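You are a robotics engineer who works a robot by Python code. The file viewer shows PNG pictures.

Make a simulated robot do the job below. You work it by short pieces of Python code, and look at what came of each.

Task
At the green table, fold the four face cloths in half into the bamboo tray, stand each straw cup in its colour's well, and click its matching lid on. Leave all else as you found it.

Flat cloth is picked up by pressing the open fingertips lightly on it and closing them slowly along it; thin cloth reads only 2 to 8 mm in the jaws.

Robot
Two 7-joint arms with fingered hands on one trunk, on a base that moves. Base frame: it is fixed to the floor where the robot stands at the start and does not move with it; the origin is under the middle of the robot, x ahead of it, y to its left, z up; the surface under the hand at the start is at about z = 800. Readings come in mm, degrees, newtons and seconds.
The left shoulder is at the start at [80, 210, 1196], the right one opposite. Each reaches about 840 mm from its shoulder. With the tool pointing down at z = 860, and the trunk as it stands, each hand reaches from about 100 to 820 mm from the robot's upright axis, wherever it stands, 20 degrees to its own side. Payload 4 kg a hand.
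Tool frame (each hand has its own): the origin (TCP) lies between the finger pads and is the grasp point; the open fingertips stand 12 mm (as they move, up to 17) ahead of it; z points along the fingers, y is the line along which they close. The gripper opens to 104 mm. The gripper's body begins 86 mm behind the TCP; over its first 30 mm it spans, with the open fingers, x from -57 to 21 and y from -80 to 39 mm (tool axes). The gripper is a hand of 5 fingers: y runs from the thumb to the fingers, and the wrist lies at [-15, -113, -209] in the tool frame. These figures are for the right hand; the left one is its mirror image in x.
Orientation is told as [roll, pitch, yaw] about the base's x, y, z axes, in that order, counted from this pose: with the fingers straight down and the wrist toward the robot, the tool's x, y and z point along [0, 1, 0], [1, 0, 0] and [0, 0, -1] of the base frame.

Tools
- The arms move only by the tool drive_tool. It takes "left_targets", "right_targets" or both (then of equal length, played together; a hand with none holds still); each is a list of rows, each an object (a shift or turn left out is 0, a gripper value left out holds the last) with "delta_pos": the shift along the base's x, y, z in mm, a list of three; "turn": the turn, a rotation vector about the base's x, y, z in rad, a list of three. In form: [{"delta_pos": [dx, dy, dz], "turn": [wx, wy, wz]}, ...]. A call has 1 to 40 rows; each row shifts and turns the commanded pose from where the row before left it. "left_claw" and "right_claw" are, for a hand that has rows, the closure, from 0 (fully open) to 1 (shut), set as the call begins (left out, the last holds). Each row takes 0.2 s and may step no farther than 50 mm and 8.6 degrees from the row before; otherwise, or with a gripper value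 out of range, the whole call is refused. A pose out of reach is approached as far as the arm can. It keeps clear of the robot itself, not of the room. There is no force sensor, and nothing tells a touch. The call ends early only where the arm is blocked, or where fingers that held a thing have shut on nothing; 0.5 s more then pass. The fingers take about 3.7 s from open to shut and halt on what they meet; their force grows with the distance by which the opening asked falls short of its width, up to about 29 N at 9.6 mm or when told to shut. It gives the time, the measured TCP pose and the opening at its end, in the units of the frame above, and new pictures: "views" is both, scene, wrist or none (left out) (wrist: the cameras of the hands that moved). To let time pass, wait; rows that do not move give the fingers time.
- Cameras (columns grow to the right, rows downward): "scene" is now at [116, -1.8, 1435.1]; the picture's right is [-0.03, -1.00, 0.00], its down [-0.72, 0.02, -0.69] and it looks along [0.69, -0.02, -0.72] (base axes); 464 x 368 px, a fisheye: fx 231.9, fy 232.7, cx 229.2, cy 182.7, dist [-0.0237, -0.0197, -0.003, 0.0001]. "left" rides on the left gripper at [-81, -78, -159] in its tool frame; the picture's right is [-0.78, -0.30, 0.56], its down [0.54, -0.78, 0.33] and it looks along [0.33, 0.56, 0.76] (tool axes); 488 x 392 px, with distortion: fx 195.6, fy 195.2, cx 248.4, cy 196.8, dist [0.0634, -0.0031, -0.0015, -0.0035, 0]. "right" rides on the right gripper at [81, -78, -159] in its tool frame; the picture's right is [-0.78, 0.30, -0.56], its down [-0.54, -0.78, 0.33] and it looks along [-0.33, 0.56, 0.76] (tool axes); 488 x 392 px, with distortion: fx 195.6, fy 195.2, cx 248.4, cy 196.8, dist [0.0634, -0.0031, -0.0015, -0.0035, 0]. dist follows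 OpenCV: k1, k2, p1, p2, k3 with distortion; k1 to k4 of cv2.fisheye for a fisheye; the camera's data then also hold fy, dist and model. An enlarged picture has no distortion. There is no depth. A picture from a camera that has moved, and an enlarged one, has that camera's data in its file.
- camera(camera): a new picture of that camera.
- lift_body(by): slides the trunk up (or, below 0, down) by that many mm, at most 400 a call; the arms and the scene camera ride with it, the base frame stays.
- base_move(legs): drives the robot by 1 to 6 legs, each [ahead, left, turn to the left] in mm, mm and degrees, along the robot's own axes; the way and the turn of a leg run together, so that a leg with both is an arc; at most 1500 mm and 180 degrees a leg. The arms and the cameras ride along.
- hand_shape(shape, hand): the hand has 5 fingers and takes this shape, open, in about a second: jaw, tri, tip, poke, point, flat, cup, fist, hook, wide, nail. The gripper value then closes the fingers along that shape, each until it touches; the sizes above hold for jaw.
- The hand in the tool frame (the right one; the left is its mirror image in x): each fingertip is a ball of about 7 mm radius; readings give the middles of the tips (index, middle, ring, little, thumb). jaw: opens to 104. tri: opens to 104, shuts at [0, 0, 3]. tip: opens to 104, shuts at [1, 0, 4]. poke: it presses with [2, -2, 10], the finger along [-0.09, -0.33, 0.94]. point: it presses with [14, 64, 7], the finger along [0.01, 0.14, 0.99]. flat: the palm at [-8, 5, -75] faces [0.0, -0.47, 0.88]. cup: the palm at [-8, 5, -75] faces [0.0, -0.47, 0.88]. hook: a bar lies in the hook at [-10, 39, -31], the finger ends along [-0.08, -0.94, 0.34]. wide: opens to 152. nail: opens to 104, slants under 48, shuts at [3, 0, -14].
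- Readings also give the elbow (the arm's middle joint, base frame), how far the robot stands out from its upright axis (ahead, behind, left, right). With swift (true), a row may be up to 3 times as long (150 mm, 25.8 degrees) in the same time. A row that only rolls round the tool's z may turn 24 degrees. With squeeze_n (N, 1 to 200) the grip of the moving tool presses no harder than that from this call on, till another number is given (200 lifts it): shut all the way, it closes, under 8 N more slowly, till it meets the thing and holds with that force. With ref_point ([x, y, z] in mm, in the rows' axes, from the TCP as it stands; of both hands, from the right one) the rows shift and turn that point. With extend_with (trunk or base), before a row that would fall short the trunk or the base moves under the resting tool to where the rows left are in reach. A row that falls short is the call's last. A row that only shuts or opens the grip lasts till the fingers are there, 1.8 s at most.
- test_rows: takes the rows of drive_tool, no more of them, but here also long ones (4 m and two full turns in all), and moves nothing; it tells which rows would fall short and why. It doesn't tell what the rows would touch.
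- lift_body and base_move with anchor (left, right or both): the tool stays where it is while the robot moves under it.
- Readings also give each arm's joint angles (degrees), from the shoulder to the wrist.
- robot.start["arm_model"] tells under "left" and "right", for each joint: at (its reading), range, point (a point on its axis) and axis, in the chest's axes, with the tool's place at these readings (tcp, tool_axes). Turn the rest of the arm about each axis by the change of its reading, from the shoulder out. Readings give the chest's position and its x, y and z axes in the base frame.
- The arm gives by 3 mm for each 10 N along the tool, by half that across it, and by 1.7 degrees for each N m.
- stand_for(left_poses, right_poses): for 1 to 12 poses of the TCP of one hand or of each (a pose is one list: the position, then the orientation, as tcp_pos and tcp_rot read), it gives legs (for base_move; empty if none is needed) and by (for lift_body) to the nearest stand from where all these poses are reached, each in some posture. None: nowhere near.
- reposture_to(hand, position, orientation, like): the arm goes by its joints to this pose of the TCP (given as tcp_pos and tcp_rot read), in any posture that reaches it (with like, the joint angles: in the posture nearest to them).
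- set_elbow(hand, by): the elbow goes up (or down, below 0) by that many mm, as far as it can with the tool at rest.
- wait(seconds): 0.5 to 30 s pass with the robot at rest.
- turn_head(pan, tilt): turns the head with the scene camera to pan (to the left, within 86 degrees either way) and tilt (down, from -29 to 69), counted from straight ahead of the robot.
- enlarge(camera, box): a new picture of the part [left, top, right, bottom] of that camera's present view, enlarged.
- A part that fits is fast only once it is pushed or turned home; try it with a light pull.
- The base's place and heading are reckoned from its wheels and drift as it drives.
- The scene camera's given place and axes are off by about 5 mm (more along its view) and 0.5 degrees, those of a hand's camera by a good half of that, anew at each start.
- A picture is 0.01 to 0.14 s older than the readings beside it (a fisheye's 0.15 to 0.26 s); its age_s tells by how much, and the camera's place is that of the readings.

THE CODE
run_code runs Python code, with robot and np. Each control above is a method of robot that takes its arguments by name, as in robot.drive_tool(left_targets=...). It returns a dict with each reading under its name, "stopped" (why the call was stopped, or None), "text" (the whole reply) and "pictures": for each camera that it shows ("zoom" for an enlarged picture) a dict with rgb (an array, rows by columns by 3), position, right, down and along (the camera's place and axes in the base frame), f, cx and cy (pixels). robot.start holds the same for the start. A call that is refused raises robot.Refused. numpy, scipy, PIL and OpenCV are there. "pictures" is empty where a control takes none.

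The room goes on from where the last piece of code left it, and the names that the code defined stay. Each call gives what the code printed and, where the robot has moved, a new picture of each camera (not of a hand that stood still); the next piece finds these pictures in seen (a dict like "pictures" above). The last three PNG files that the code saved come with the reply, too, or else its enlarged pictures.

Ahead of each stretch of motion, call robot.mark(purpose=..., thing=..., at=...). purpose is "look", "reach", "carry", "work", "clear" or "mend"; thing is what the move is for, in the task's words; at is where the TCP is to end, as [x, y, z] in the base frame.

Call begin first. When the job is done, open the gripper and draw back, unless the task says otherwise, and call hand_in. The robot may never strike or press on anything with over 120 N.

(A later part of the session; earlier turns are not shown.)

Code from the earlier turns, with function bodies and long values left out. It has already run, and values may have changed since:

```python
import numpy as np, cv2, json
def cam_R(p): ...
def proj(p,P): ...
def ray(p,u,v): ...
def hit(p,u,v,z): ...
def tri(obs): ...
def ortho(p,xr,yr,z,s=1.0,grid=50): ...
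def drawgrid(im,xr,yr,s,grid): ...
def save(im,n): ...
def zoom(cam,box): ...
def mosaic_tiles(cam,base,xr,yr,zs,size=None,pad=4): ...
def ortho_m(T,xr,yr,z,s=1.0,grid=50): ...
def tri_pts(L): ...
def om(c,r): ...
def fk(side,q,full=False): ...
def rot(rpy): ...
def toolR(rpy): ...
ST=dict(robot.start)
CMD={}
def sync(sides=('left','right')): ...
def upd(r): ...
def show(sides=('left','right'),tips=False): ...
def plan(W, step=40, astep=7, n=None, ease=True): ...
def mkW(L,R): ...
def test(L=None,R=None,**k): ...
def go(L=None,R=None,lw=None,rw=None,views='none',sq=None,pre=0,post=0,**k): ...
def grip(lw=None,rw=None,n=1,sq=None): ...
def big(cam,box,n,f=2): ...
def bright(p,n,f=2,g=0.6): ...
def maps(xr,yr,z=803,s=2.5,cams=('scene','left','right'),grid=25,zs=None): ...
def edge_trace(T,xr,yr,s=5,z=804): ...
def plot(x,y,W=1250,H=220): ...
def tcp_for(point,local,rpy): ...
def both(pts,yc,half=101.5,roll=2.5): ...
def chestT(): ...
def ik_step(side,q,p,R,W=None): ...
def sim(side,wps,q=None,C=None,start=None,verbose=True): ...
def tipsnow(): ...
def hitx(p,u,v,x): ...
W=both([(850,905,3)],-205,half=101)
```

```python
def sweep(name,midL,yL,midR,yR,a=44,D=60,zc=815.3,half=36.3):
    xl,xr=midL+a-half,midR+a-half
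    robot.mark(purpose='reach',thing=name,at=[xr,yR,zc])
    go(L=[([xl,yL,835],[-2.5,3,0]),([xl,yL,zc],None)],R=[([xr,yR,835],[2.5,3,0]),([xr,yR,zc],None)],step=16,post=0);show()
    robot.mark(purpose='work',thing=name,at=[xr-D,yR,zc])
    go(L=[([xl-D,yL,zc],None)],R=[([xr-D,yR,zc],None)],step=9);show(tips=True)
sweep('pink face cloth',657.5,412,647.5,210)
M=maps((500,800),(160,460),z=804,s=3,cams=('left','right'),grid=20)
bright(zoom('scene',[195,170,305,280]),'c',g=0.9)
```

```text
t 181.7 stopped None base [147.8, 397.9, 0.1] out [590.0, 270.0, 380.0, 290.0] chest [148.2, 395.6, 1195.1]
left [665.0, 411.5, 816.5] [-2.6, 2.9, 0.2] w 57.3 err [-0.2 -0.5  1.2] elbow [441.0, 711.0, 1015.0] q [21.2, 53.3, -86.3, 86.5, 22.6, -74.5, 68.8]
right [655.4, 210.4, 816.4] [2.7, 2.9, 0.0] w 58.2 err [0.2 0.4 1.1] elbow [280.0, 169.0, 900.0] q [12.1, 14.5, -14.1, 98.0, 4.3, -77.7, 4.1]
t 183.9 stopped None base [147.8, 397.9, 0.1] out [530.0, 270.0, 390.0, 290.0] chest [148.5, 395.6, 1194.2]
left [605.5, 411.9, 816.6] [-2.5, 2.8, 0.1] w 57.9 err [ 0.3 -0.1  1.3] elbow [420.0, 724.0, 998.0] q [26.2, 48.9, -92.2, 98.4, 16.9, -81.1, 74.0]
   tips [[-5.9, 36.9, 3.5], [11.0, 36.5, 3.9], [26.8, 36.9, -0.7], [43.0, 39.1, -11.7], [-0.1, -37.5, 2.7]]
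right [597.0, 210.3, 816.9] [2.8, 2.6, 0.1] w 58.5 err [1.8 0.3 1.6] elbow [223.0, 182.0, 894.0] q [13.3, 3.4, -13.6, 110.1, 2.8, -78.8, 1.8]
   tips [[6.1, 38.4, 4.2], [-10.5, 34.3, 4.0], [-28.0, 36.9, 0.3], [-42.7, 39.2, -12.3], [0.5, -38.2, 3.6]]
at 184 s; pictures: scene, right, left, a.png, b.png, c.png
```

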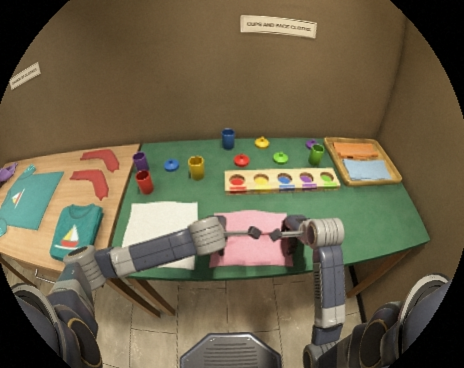

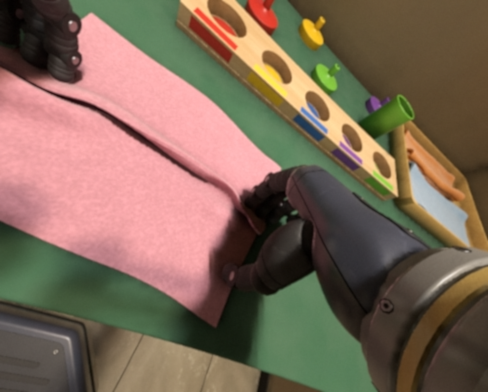

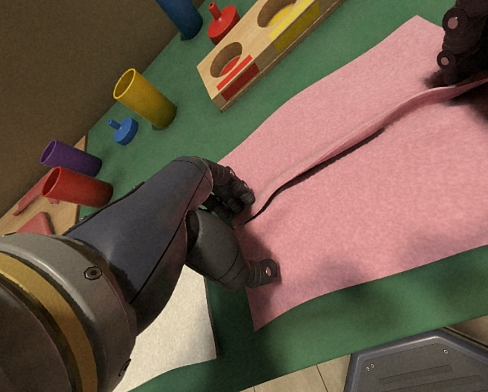

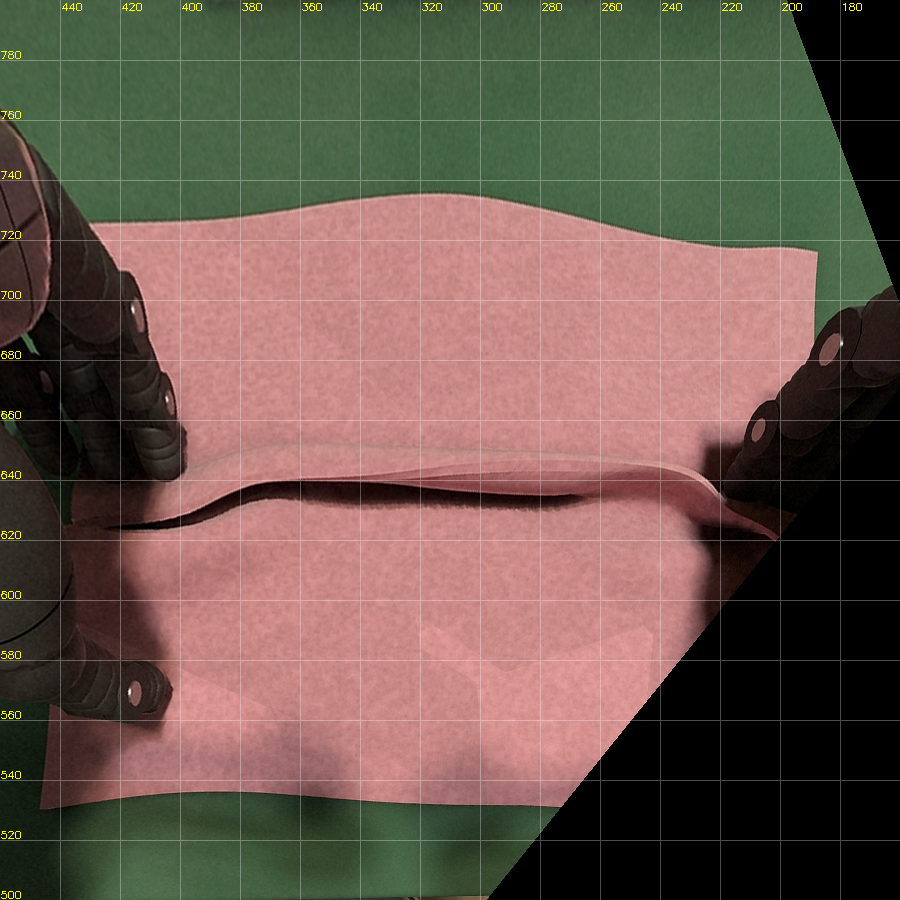

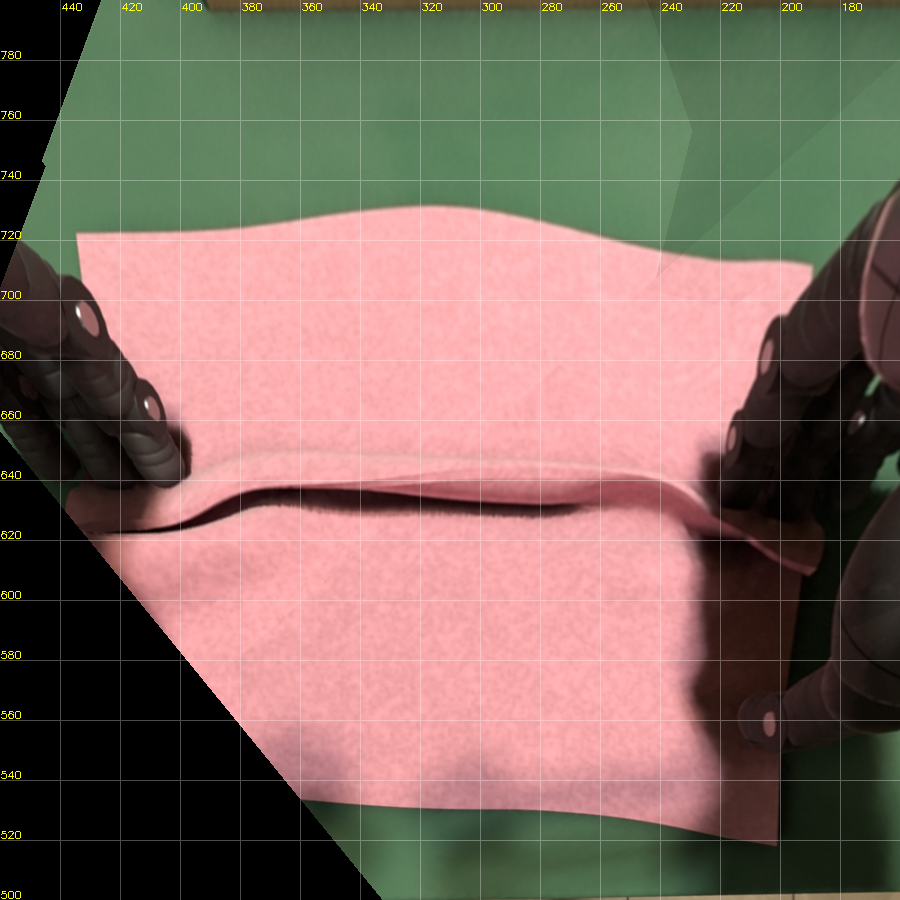

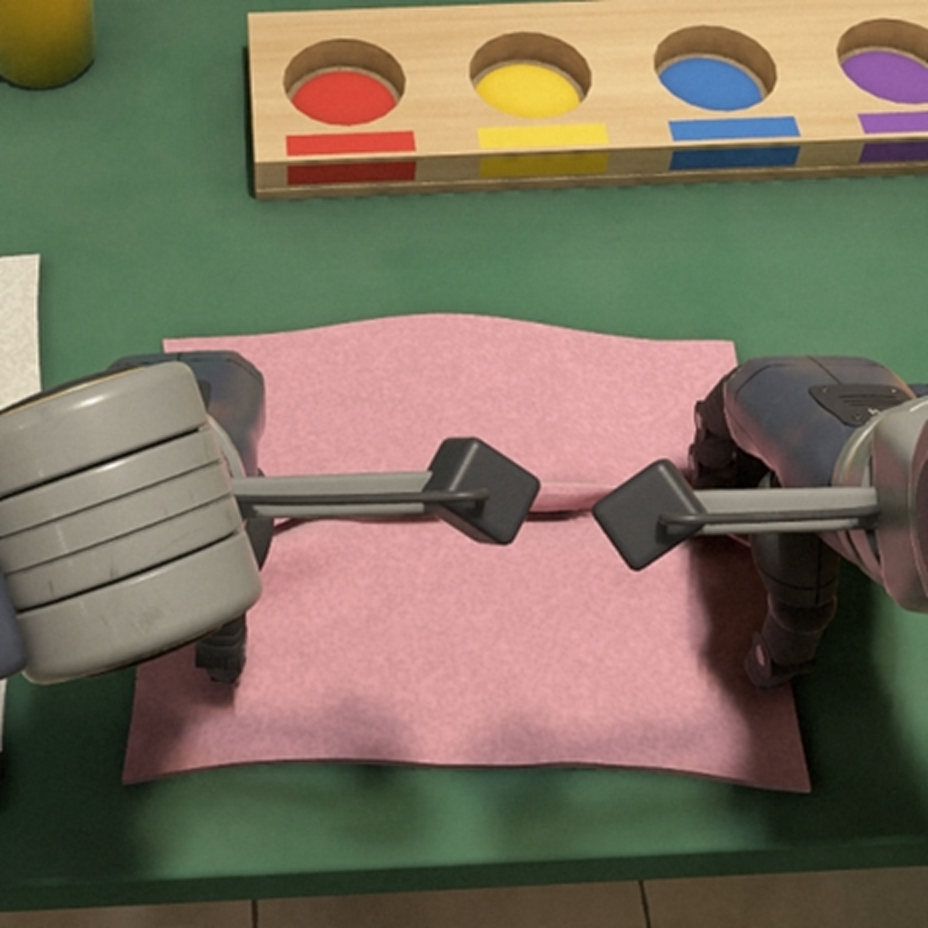

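```python
robot.mark(purpose='work',thing='pink face cloth',at=[621,210,816])
r=go(L=[([614,412,814.7],[-2.5,0.3,0]),([631,412,814.9],[-2.5,0,0])],R=[([604,210,814.7],[2.5,0.3,0]),([621,210,814.9],[2.5,0,0])],lw=4,rw=4,n=10,ease=False,post=2);show(tips=True)
bright(zoom('right',[170,160,300,290]),'a',g=0.8);bright(zoom('left',[200,160,330,290]),'b',g=0.6)
```

```text
t 186.8 stopped None base [147.7, 397.8, 0.1] out [540.0, 270.0, 390.0, 290.0] chest [147.2, 395.5, 1194.2]
left [631.1, 411.1, 815.7] [-2.5, 0.0, -0.1] w 4.8 err [ 0.1 -0.9  0.8] elbow [427.0, 722.0, 1003.0] q [24.9, 50.4, -91.7, 94.6, 15.9, -77.2, 73.8]
   tips [[-6.0, 8.4, 3.7], [10.3, 7.9, 4.5], [27.8, 2.5, 1.2], [42.7, 3.6, -11.8], [-1.1, -14.2, 2.7]]
right [619.9, 210.5, 816.2] [2.8, -0.1, -0.1] w 6.3 err [-1.1  0.5  1.3] elbow [234.0, 179.0, 894.0] q [12.9, 5.5, -13.7, 106.7, 2.8, -74.7, 2.4]
   tips [[6.1, 9.7, 3.8], [-11.2, 9.9, 4.0], [-28.6, 4.5, -0.5], [-42.5, 5.8, -12.5], [-0.6, -11.8, 2.9]]
at 187 s; pictures: scene, right, left, a.png, b.png
```

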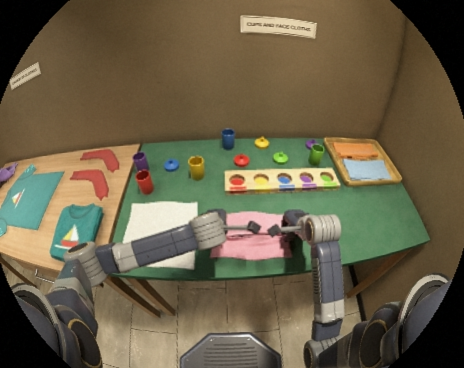

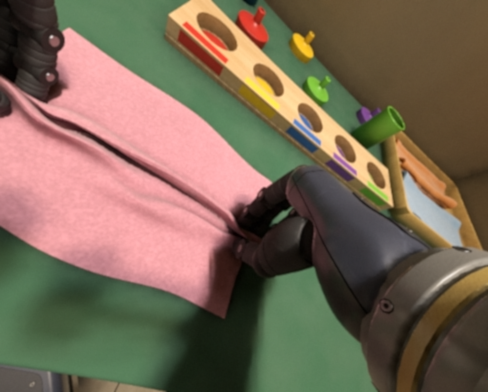

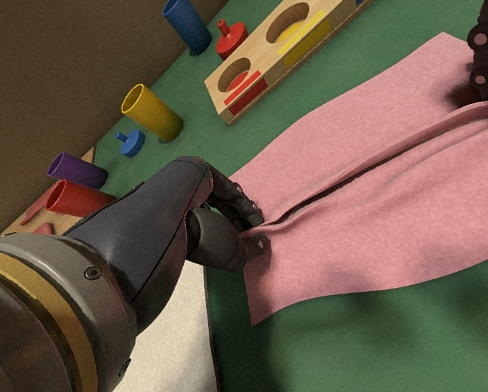

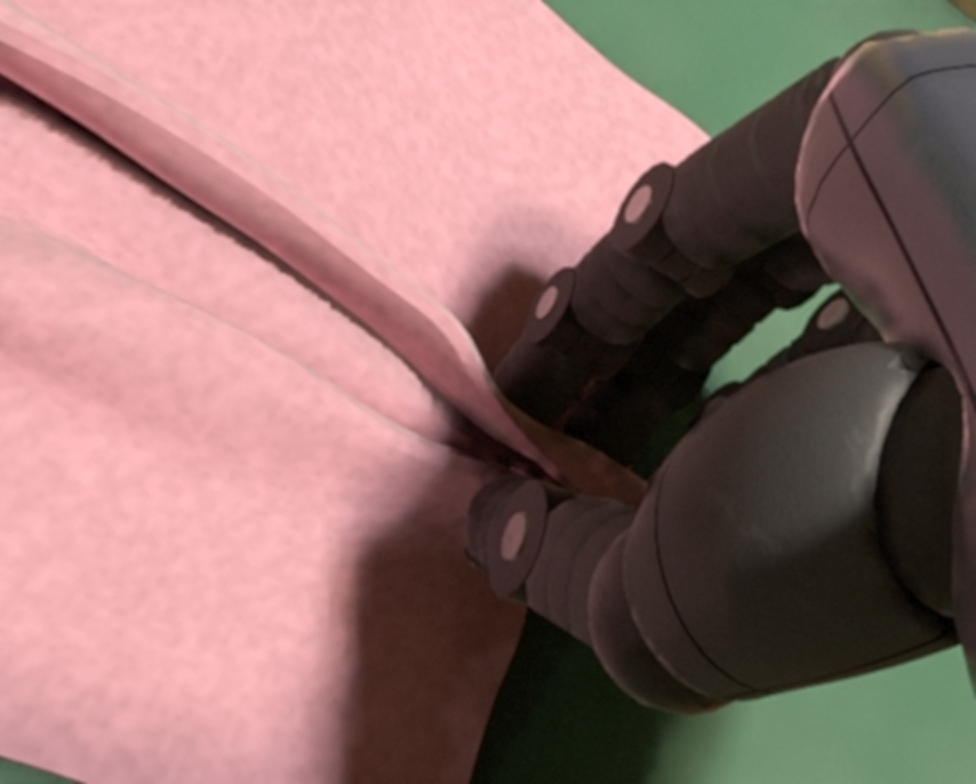

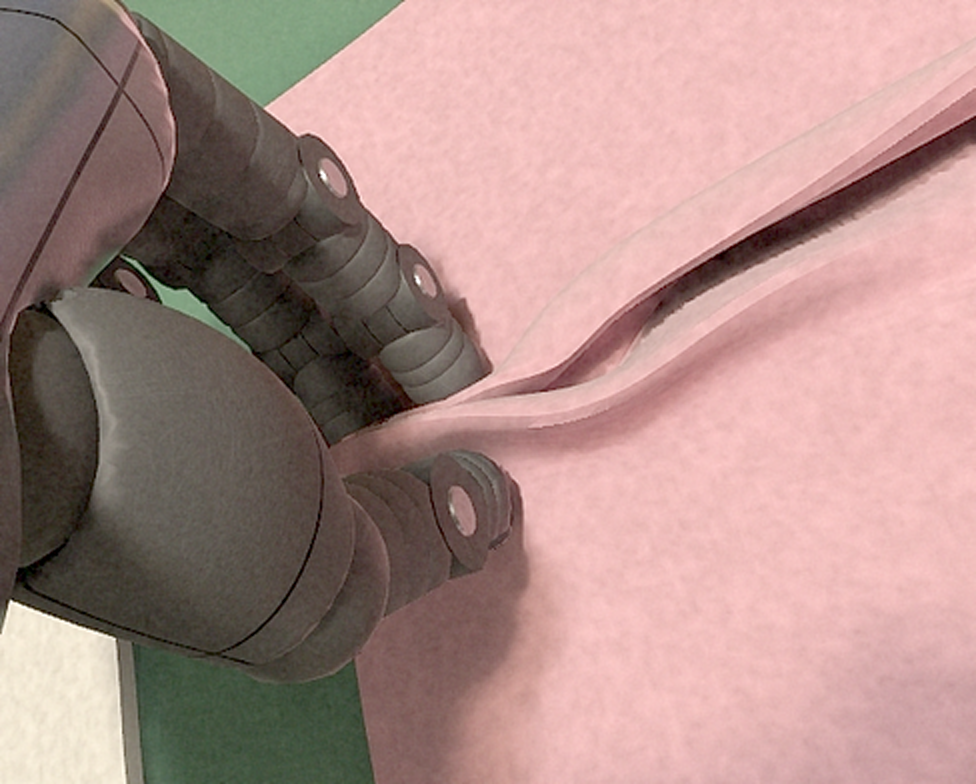

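```python
M=maps((500,800),(160,460),z=804,s=3,cams=('left','right'),grid=20)
```

```text
at 187 s; pictures: a.png, b.png
```

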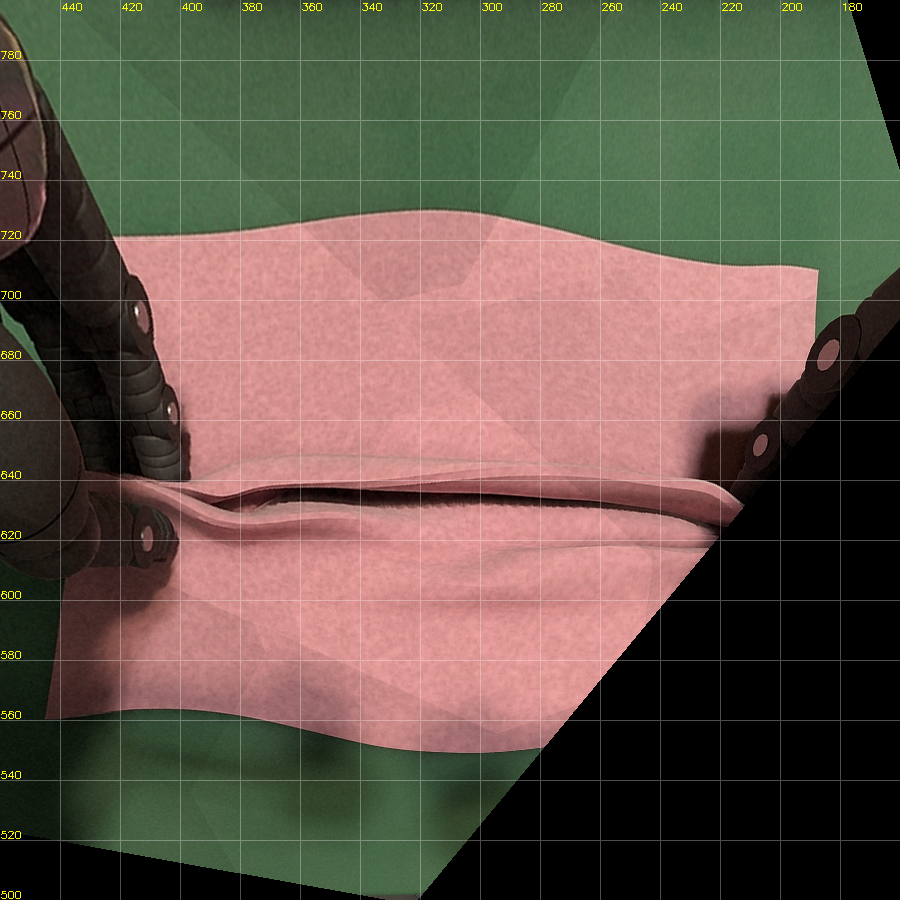

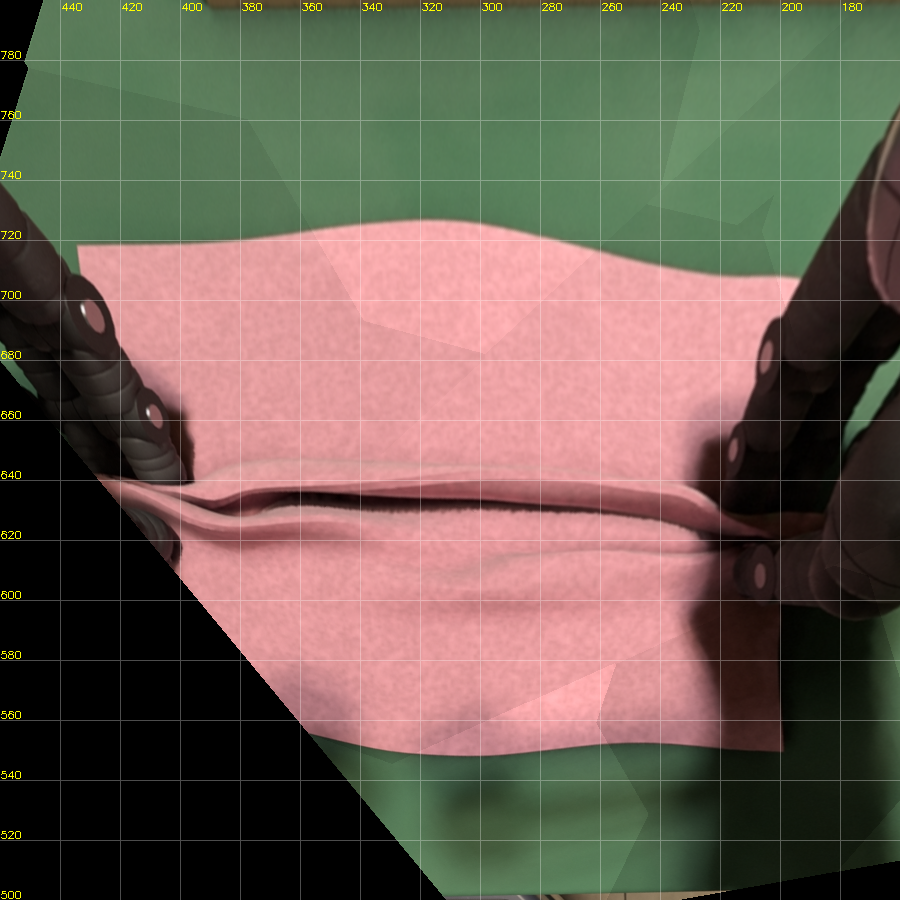

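```python
robot.mark(purpose='mend',thing='pink face cloth',at=[599,210,817])
r=go(L=[([620,412,813.8],[-2.5,-2,0]),([607,412,814],[-2.5,-1.5,0])],R=[([610,210,813.8],[2.5,-2,0]),([597,210,814],[2.5,-1.5,0])],lw=52,rw=52,n=9,ease=False)
r=go(L=[([607,412,817.5],[-2.5,3,0])],R=[([597,210,817.5],[2.5,3,0])],n=2,post=1);show(tips=True)
M=maps((500,800),(160,460),z=804,s=3,cams=('left','right'),grid=20)
bright(zoom('left',[180,140,350,310]),'c',g=0.6)
```

```text
t 190.9 stopped None base [147.8, 397.9, 0.1] out [530.0, 270.0, 390.0, 290.0] chest [148.1, 395.5, 1193.9]
left [608.3, 411.9, 817.5] [-2.5, 2.8, -0.1] w 52.2 err [ 1.3 -0.1  0. ] elbow [423.0, 724.0, 1000.0] q [25.8, 49.7, -92.0, 97.9, 17.8, -80.8, 73.9]
   tips [[-5.6, 33.9, 3.6], [11.1, 33.0, 2.8], [28.5, 32.3, -1.0], [43.7, 35.1, -12.1], [-0.7, -33.9, 3.2]]
right [598.3, 209.8, 817.2] [2.5, 2.6, -0.1] w 53.4 err [ 1.3 -0.2 -0.3] elbow [225.0, 181.0, 893.0] q [13.0, 3.8, -13.4, 109.8, 2.4, -79.0, 2.1]
   tips [[6.1, 32.7, 4.3], [-11.1, 34.9, 3.1], [-28.3, 32.4, -0.1], [-42.8, 35.3, -11.6], [0.0, -34.0, 2.4]]
at 191 s; pictures: scene, right, left, a.png, b.png, c.png
```

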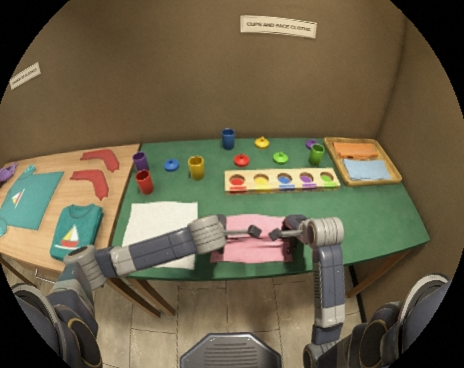

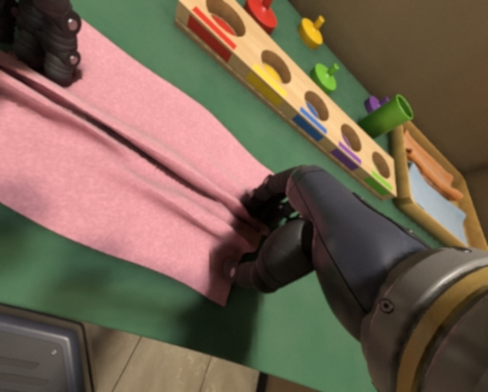

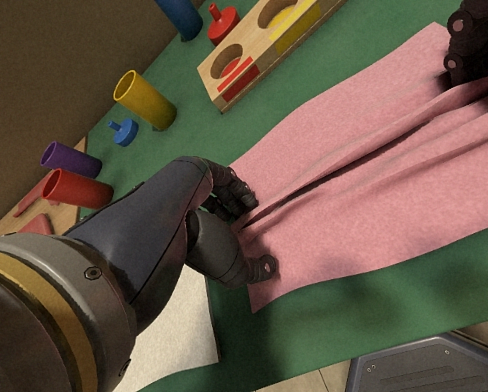

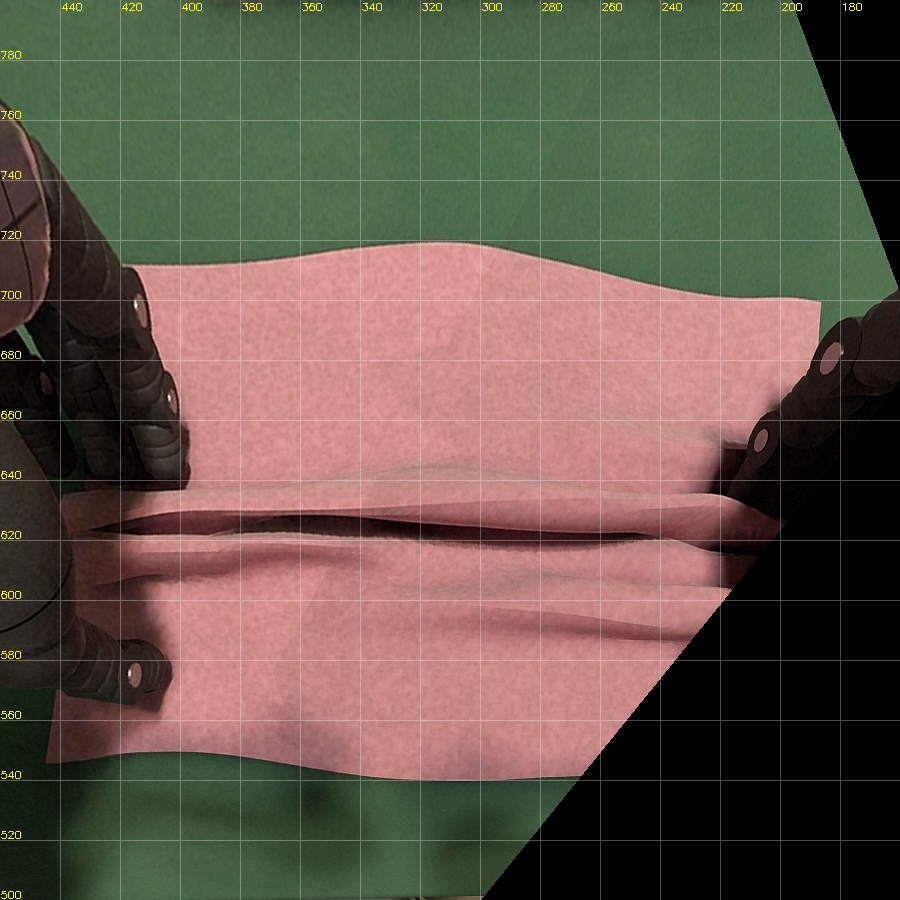

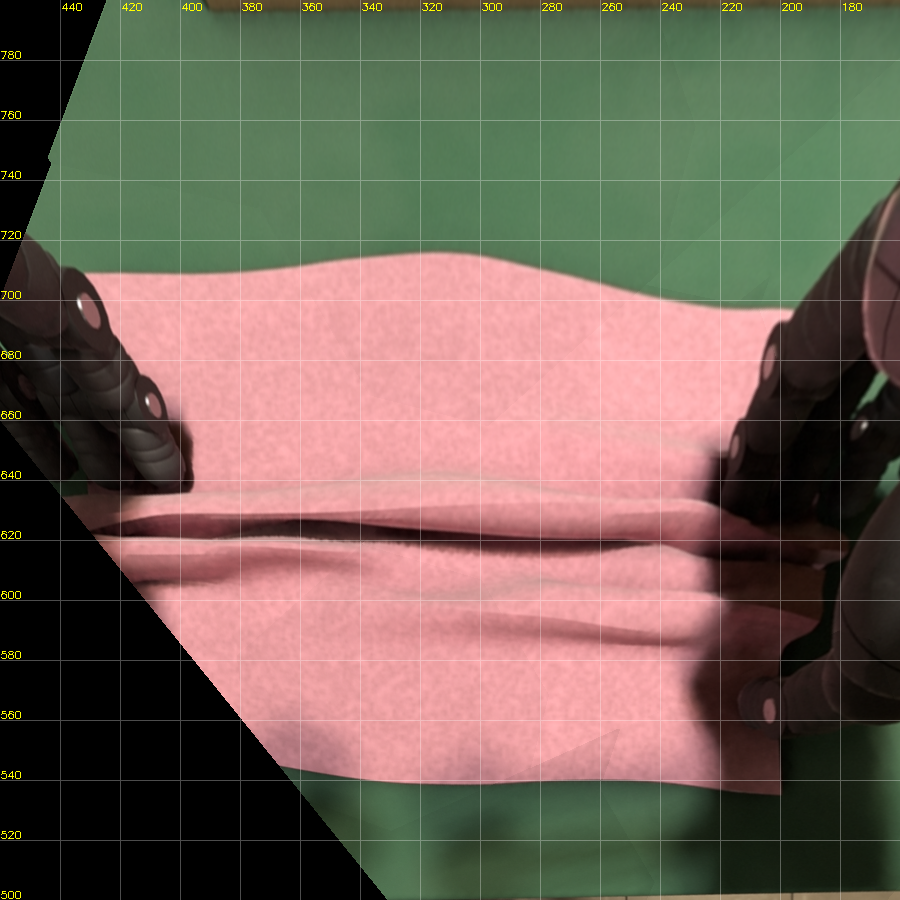

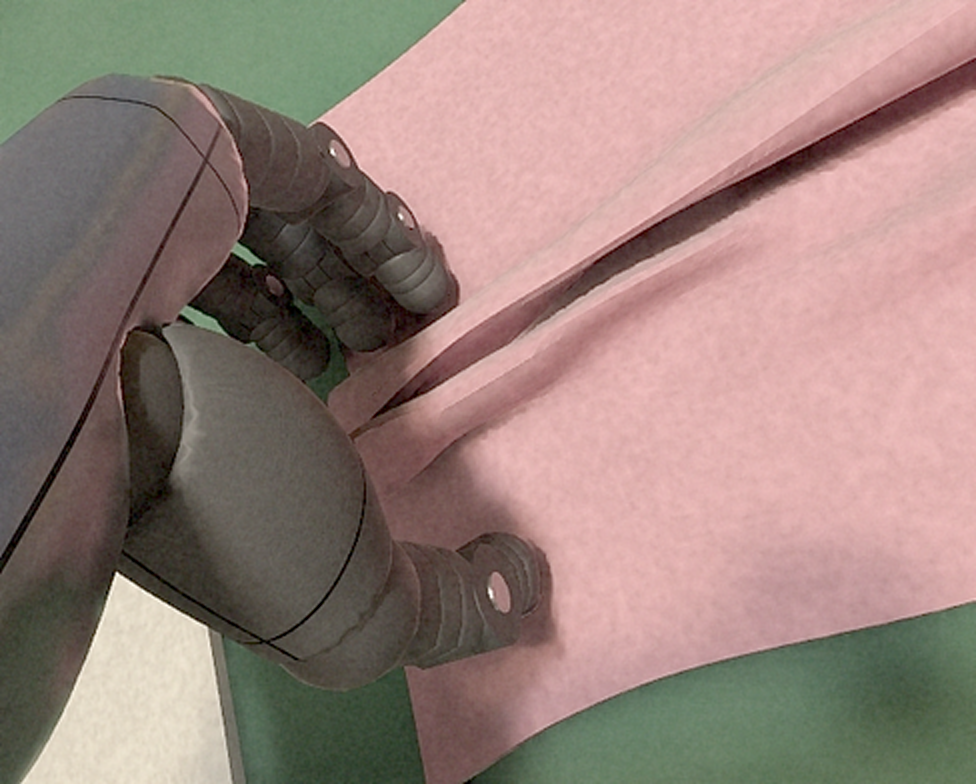

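```python
show(tips=True)
ps=robot.camera(camera='scene')['pictures']['scene']
pl=robot.camera(camera='left')['pictures']['left']
pr=robot.camera(camera='right')['pictures']['right']
bright(ps,'a.png',2);bright(pl,'b.png',2);bright(pr,'c.png',2)
```

```text
t 190.9 stopped None base [147.8, 397.9, 0.1] out [530.0, 270.0, 390.0, 290.0] chest [148.1, 395.5, 1193.9]
left [608.3, 411.9, 817.5] [-2.5, 2.8, -0.1] w 52.2 err [ 1.3 -0.1  0. ] elbow [423.0, 724.0, 1000.0] q [25.8, 49.7, -92.0, 97.9, 17.8, -80.8, 73.9]
   tips [[-5.6, 33.9, 3.6], [11.1, 33.0, 2.8], [28.5, 32.3, -1.0], [43.7, 35.1, -12.1], [-0.7, -33.9, 3.2]]
right [598.3, 209.8, 817.2] [2.5, 2.6, -0.1] w 53.4 err [ 1.3 -0.2 -0.3] elbow [225.0, 181.0, 893.0] q [13.0, 3.8, -13.4, 109.8, 2.4, -79.0, 2.1]
   tips [[6.1, 32.7, 4.3], [-11.1, 34.9, 3.1], [-28.3, 32.4, -0.1], [-42.8, 35.3, -11.6], [0.0, -34.0, 2.4]]
at 191 s; pictures: a.png.png, b.png.png, c.png.png
```

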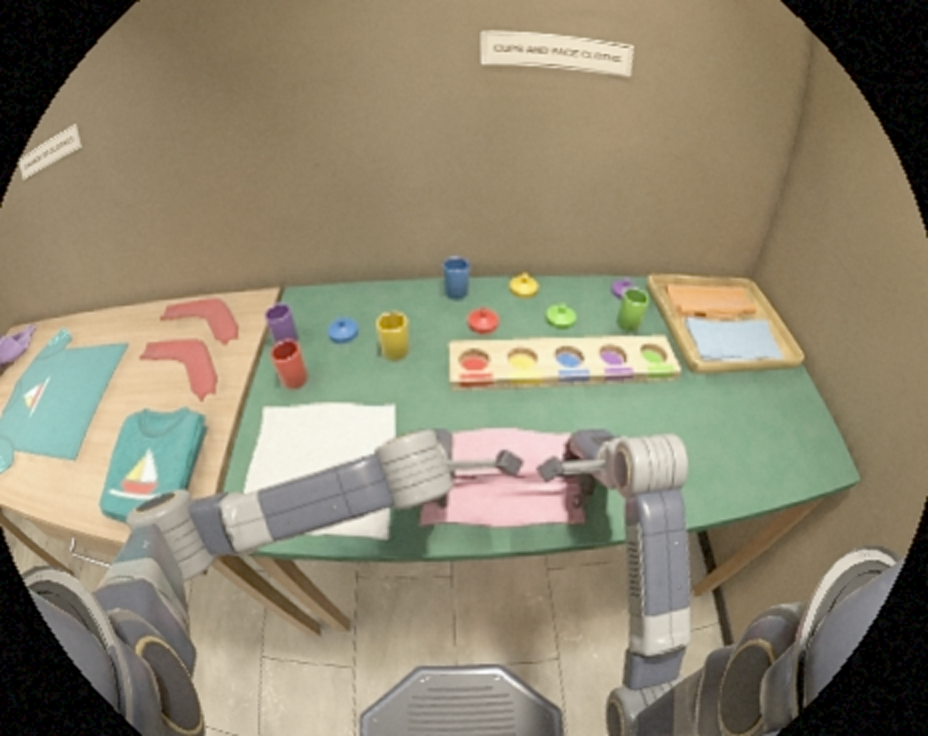

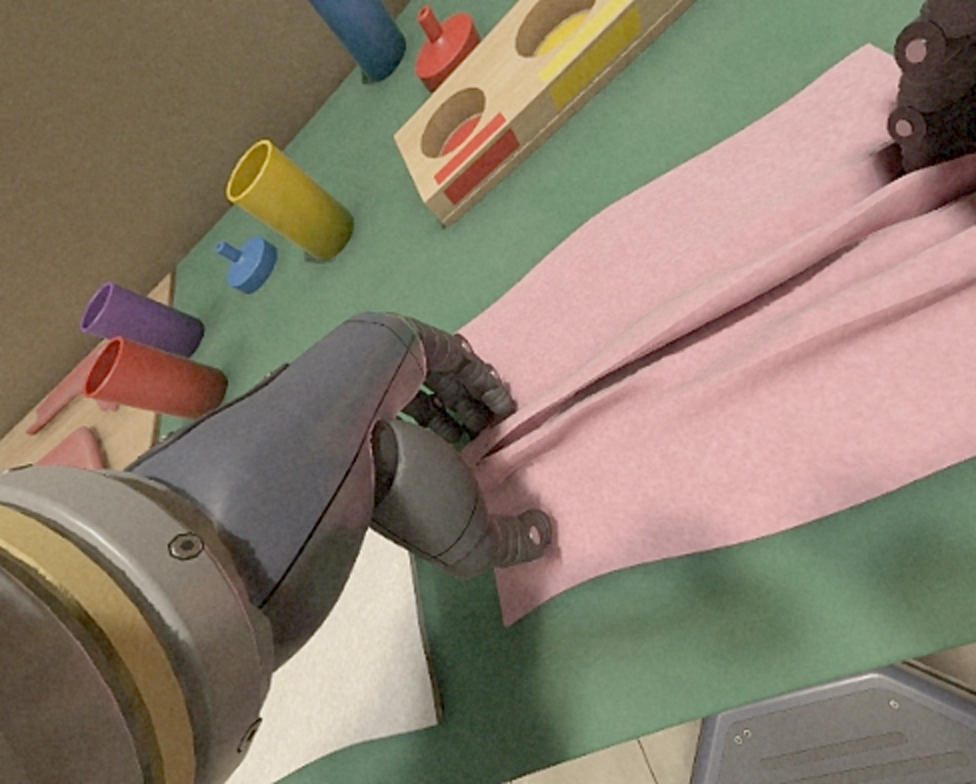

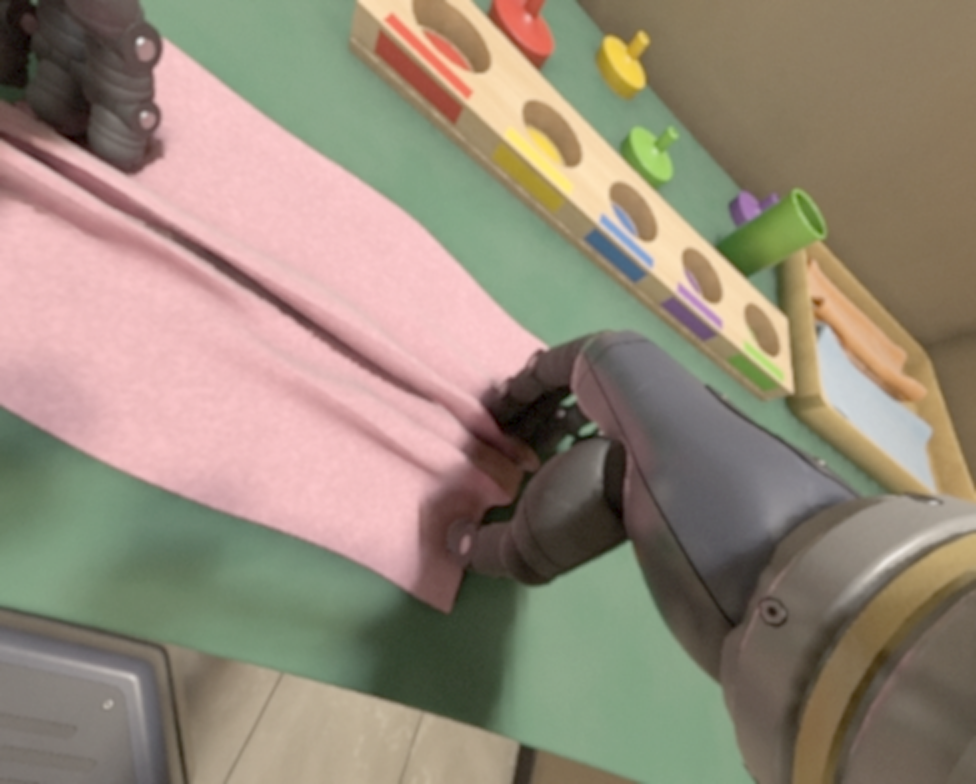

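```python
zl=zoom('left',[215,180,295,275]);zr=zoom('right',[200,180,290,290])
bright(zl,'a',1);bright(zr,'b',1)
zs=zoom('scene',[195,200,310,275]);bright(zs,'c',1,0.9)
print(zl['rgb'].shape,zr['rgb'].shape)
```

```text
(392, 488, 3) (392, 488, 3)
at 191 s; pictures: a.png, b.png, c.png
```

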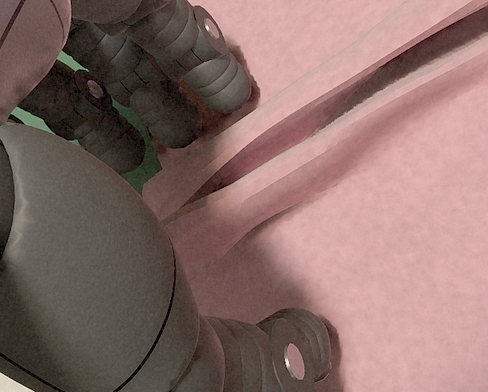

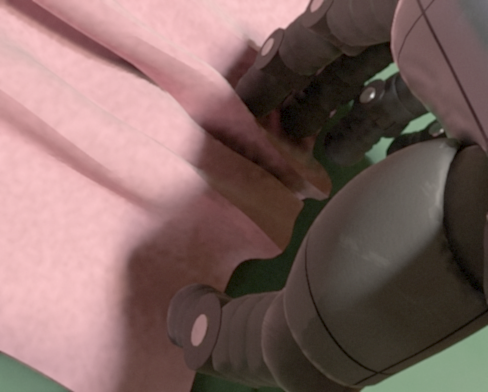

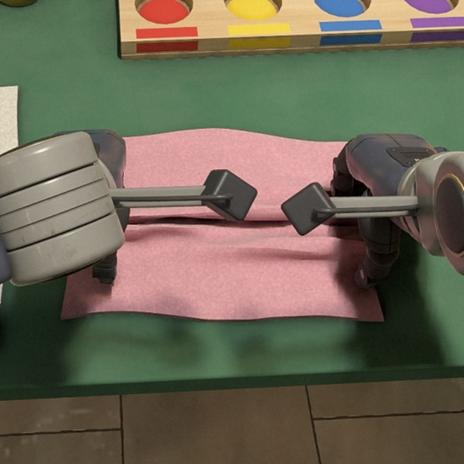

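```python
robot.mark(purpose='mend',thing='pink face cloth',at=[583,210,814.6])
go(L=[([607,412,814.4],[-2.5,-0.5,0])],R=[([597,210,814.4],[2.5,-0.5,0])],n=2)
go(L=[([593,412,814.4],None)],R=[([583,210,814.4],None)],lw=82,rw=82,n=6,ease=False,post=1);show(tips=True)
def look3():
    ps=robot.camera(camera='scene')['pictures']['scene']
    pl=robot.camera(camera='left')['pictures']['left']
    pr=robot.camera(camera='right')['pictures']['right']
    return ps,pl,pr
zl=zoom('left',[200,130,400,320]);zr=zoom('right',[80,130,290,320])
bright(zl,'a',2);bright(zr,'b',2)
zs=zoom('scene',[195,200,310,285]);bright(zs,'c',2,0.9)
```

```text
t 193.7 stopped None base [147.8, 397.9, 0.1] out [510.0, 270.0, 400.0, 290.0] chest [148.2, 395.6, 1193.9]
left [594.7, 411.3, 814.7] [-2.5, -0.6, -0.1] w 37.5 err [ 1.7 -0.7  0.3] elbow [411.0, 727.0, 991.0] q [27.9, 47.1, -96.1, 101.4, 11.0, -81.3, 76.9]
   tips [[-6.1, 23.1, 3.5], [10.8, 27.2, 4.1], [28.0, 20.7, 0.2], [43.2, 23.1, -12.0], [0.1, -23.4, 2.0]]
right [584.7, 209.4, 814.6] [2.4, -0.7, -0.1] w 54.0 err [ 1.7 -0.6  0.2] elbow [194.0, 189.0, 895.0] q [13.3, -2.3, -12.9, 113.5, 1.7, -73.4, 0.4]
   tips [[6.1, 32.7, 4.3], [-11.0, 36.7, 3.5], [-27.6, 29.6, -0.5], [-42.2, 31.1, -12.2], [0.5, -33.1, 3.1]]
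at 194 s; pictures: scene, right, left, a.png, b.png, c.png
```

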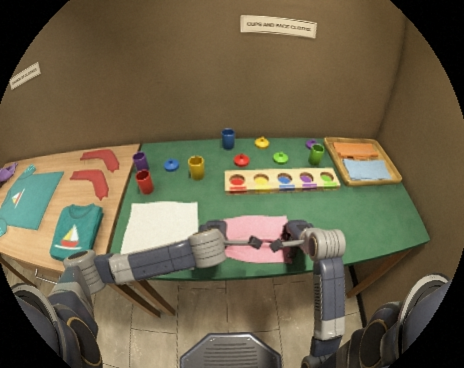

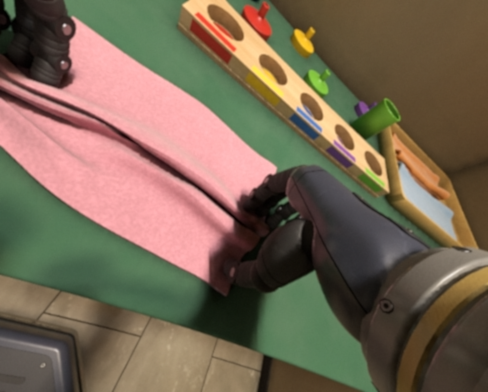

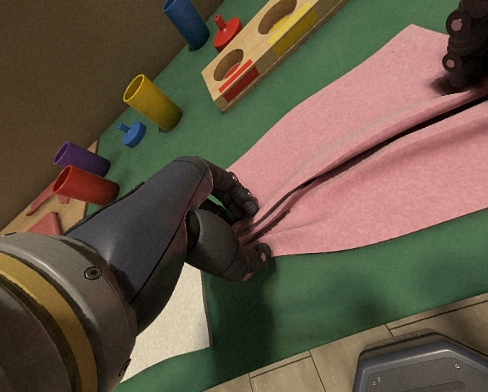

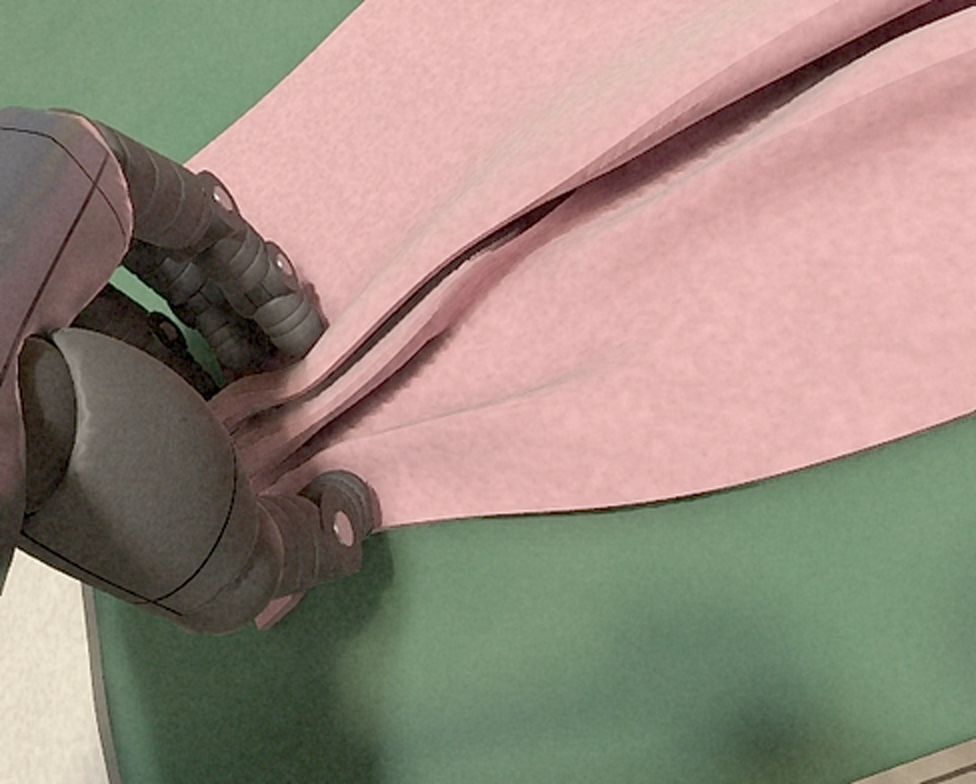

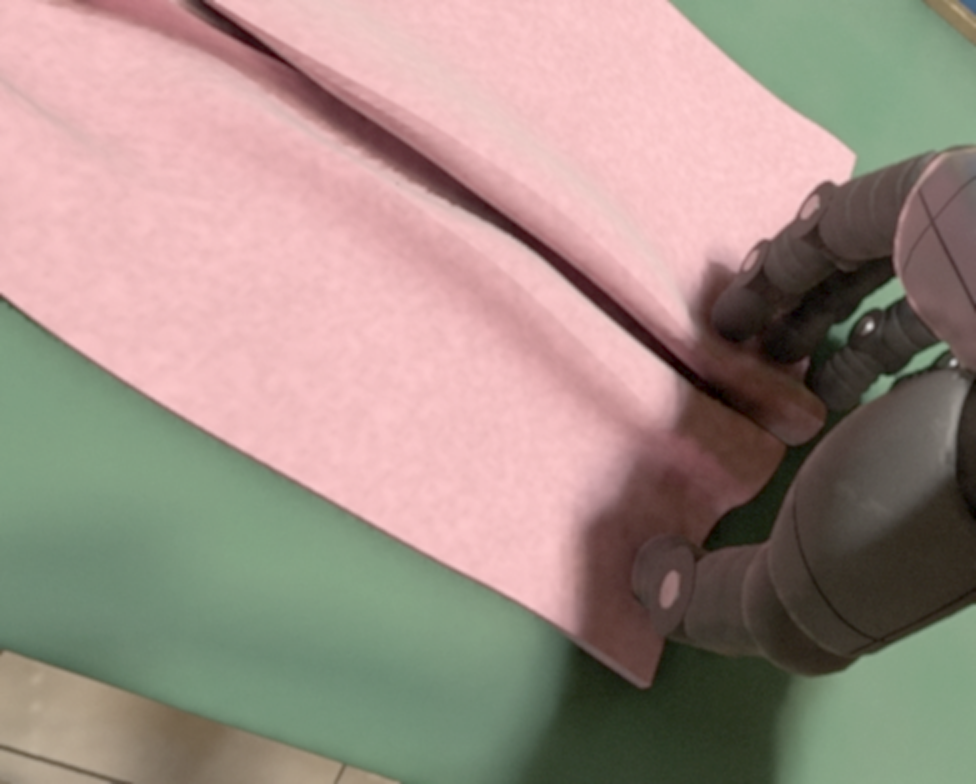

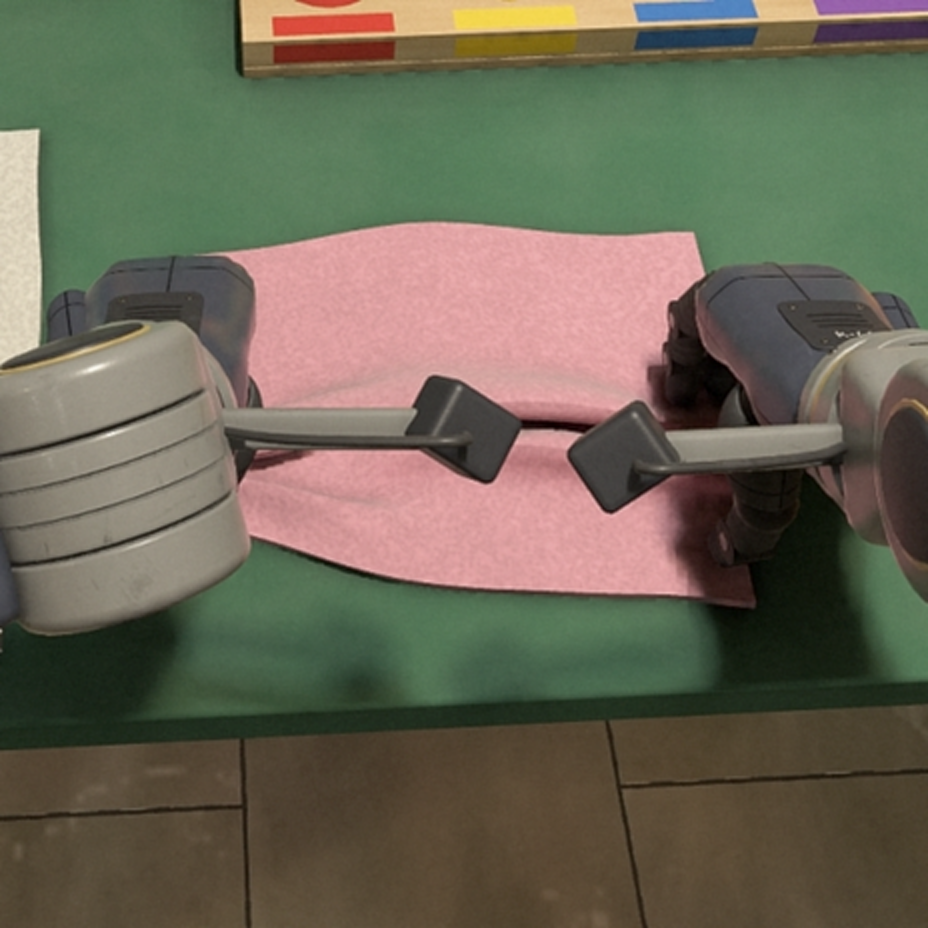

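```python
tipsnow()
robot.mark(purpose='mend',thing='pink face cloth',at=[640,210,850])
go(L=[([594,412,835],[-2.5,1,0]),([610,412,853],[-2.5,4,0]),([640,412,852],[-2.5,8,0])],R=[([584,210,835],[2.5,1,0]),([600,210,853],[2.5,4,0]),([640,210,852],[2.5,8,0])],lw=58,rw=58,step=18);show(tips=True)
T=maps((480,830),(140,490),z=803,s=2.6,grid=25)
```

```text
left f[[617.0, 405.0, 812.0], [622.0, 422.0, 810.0], [615.0, 439.0, 813.0], [617.0, 455.0, 825.0], [571.0, 411.0, 812.0]]
right [[617.0, 215.0, 810.0], [621.0, 198.0, 810.0], [614.0, 181.0, 813.0], [615.0, 167.0, 824.0], [551.0, 210.0, 811.0]]
t 195.4 stopped None base [147.8, 397.8, 0.1] out [570.0, 270.0, 380.0, 290.0] chest [149.1, 395.4, 1194.7]
left [641.1, 410.7, 852.3] [-2.8, 8.1, -0.2] w 56.4 err [ 1.1 -1.3  0.3] elbow [447.0, 711.0, 1021.0] q [20.8, 55.2, -81.0, 91.7, 29.8, -83.6, 65.8]
   tips [[-6.0, 34.9, 4.2], [10.9, 36.0, 3.4], [27.2, 35.6, 1.5], [43.0, 39.3, -12.6], [0.2, -36.7, 3.2]]
right [641.5, 209.2, 851.0] [2.5, 8.0, -0.1] w 57.0 err [ 1.5 -0.8 -1. ] elbow [307.0, 166.0, 906.0] q [11.0, 19.8, -13.2, 101.1, 5.1, -91.0, 5.2]
   tips [[5.9, 36.1, 4.2], [-11.6, 35.2, 4.5], [-28.6, 36.7, 0.0], [-42.5, 37.7, -12.2], [0.0, -36.5, 3.4]]
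at 195 s; pictures: scene, right, left, a.png, b.png, c.png
```

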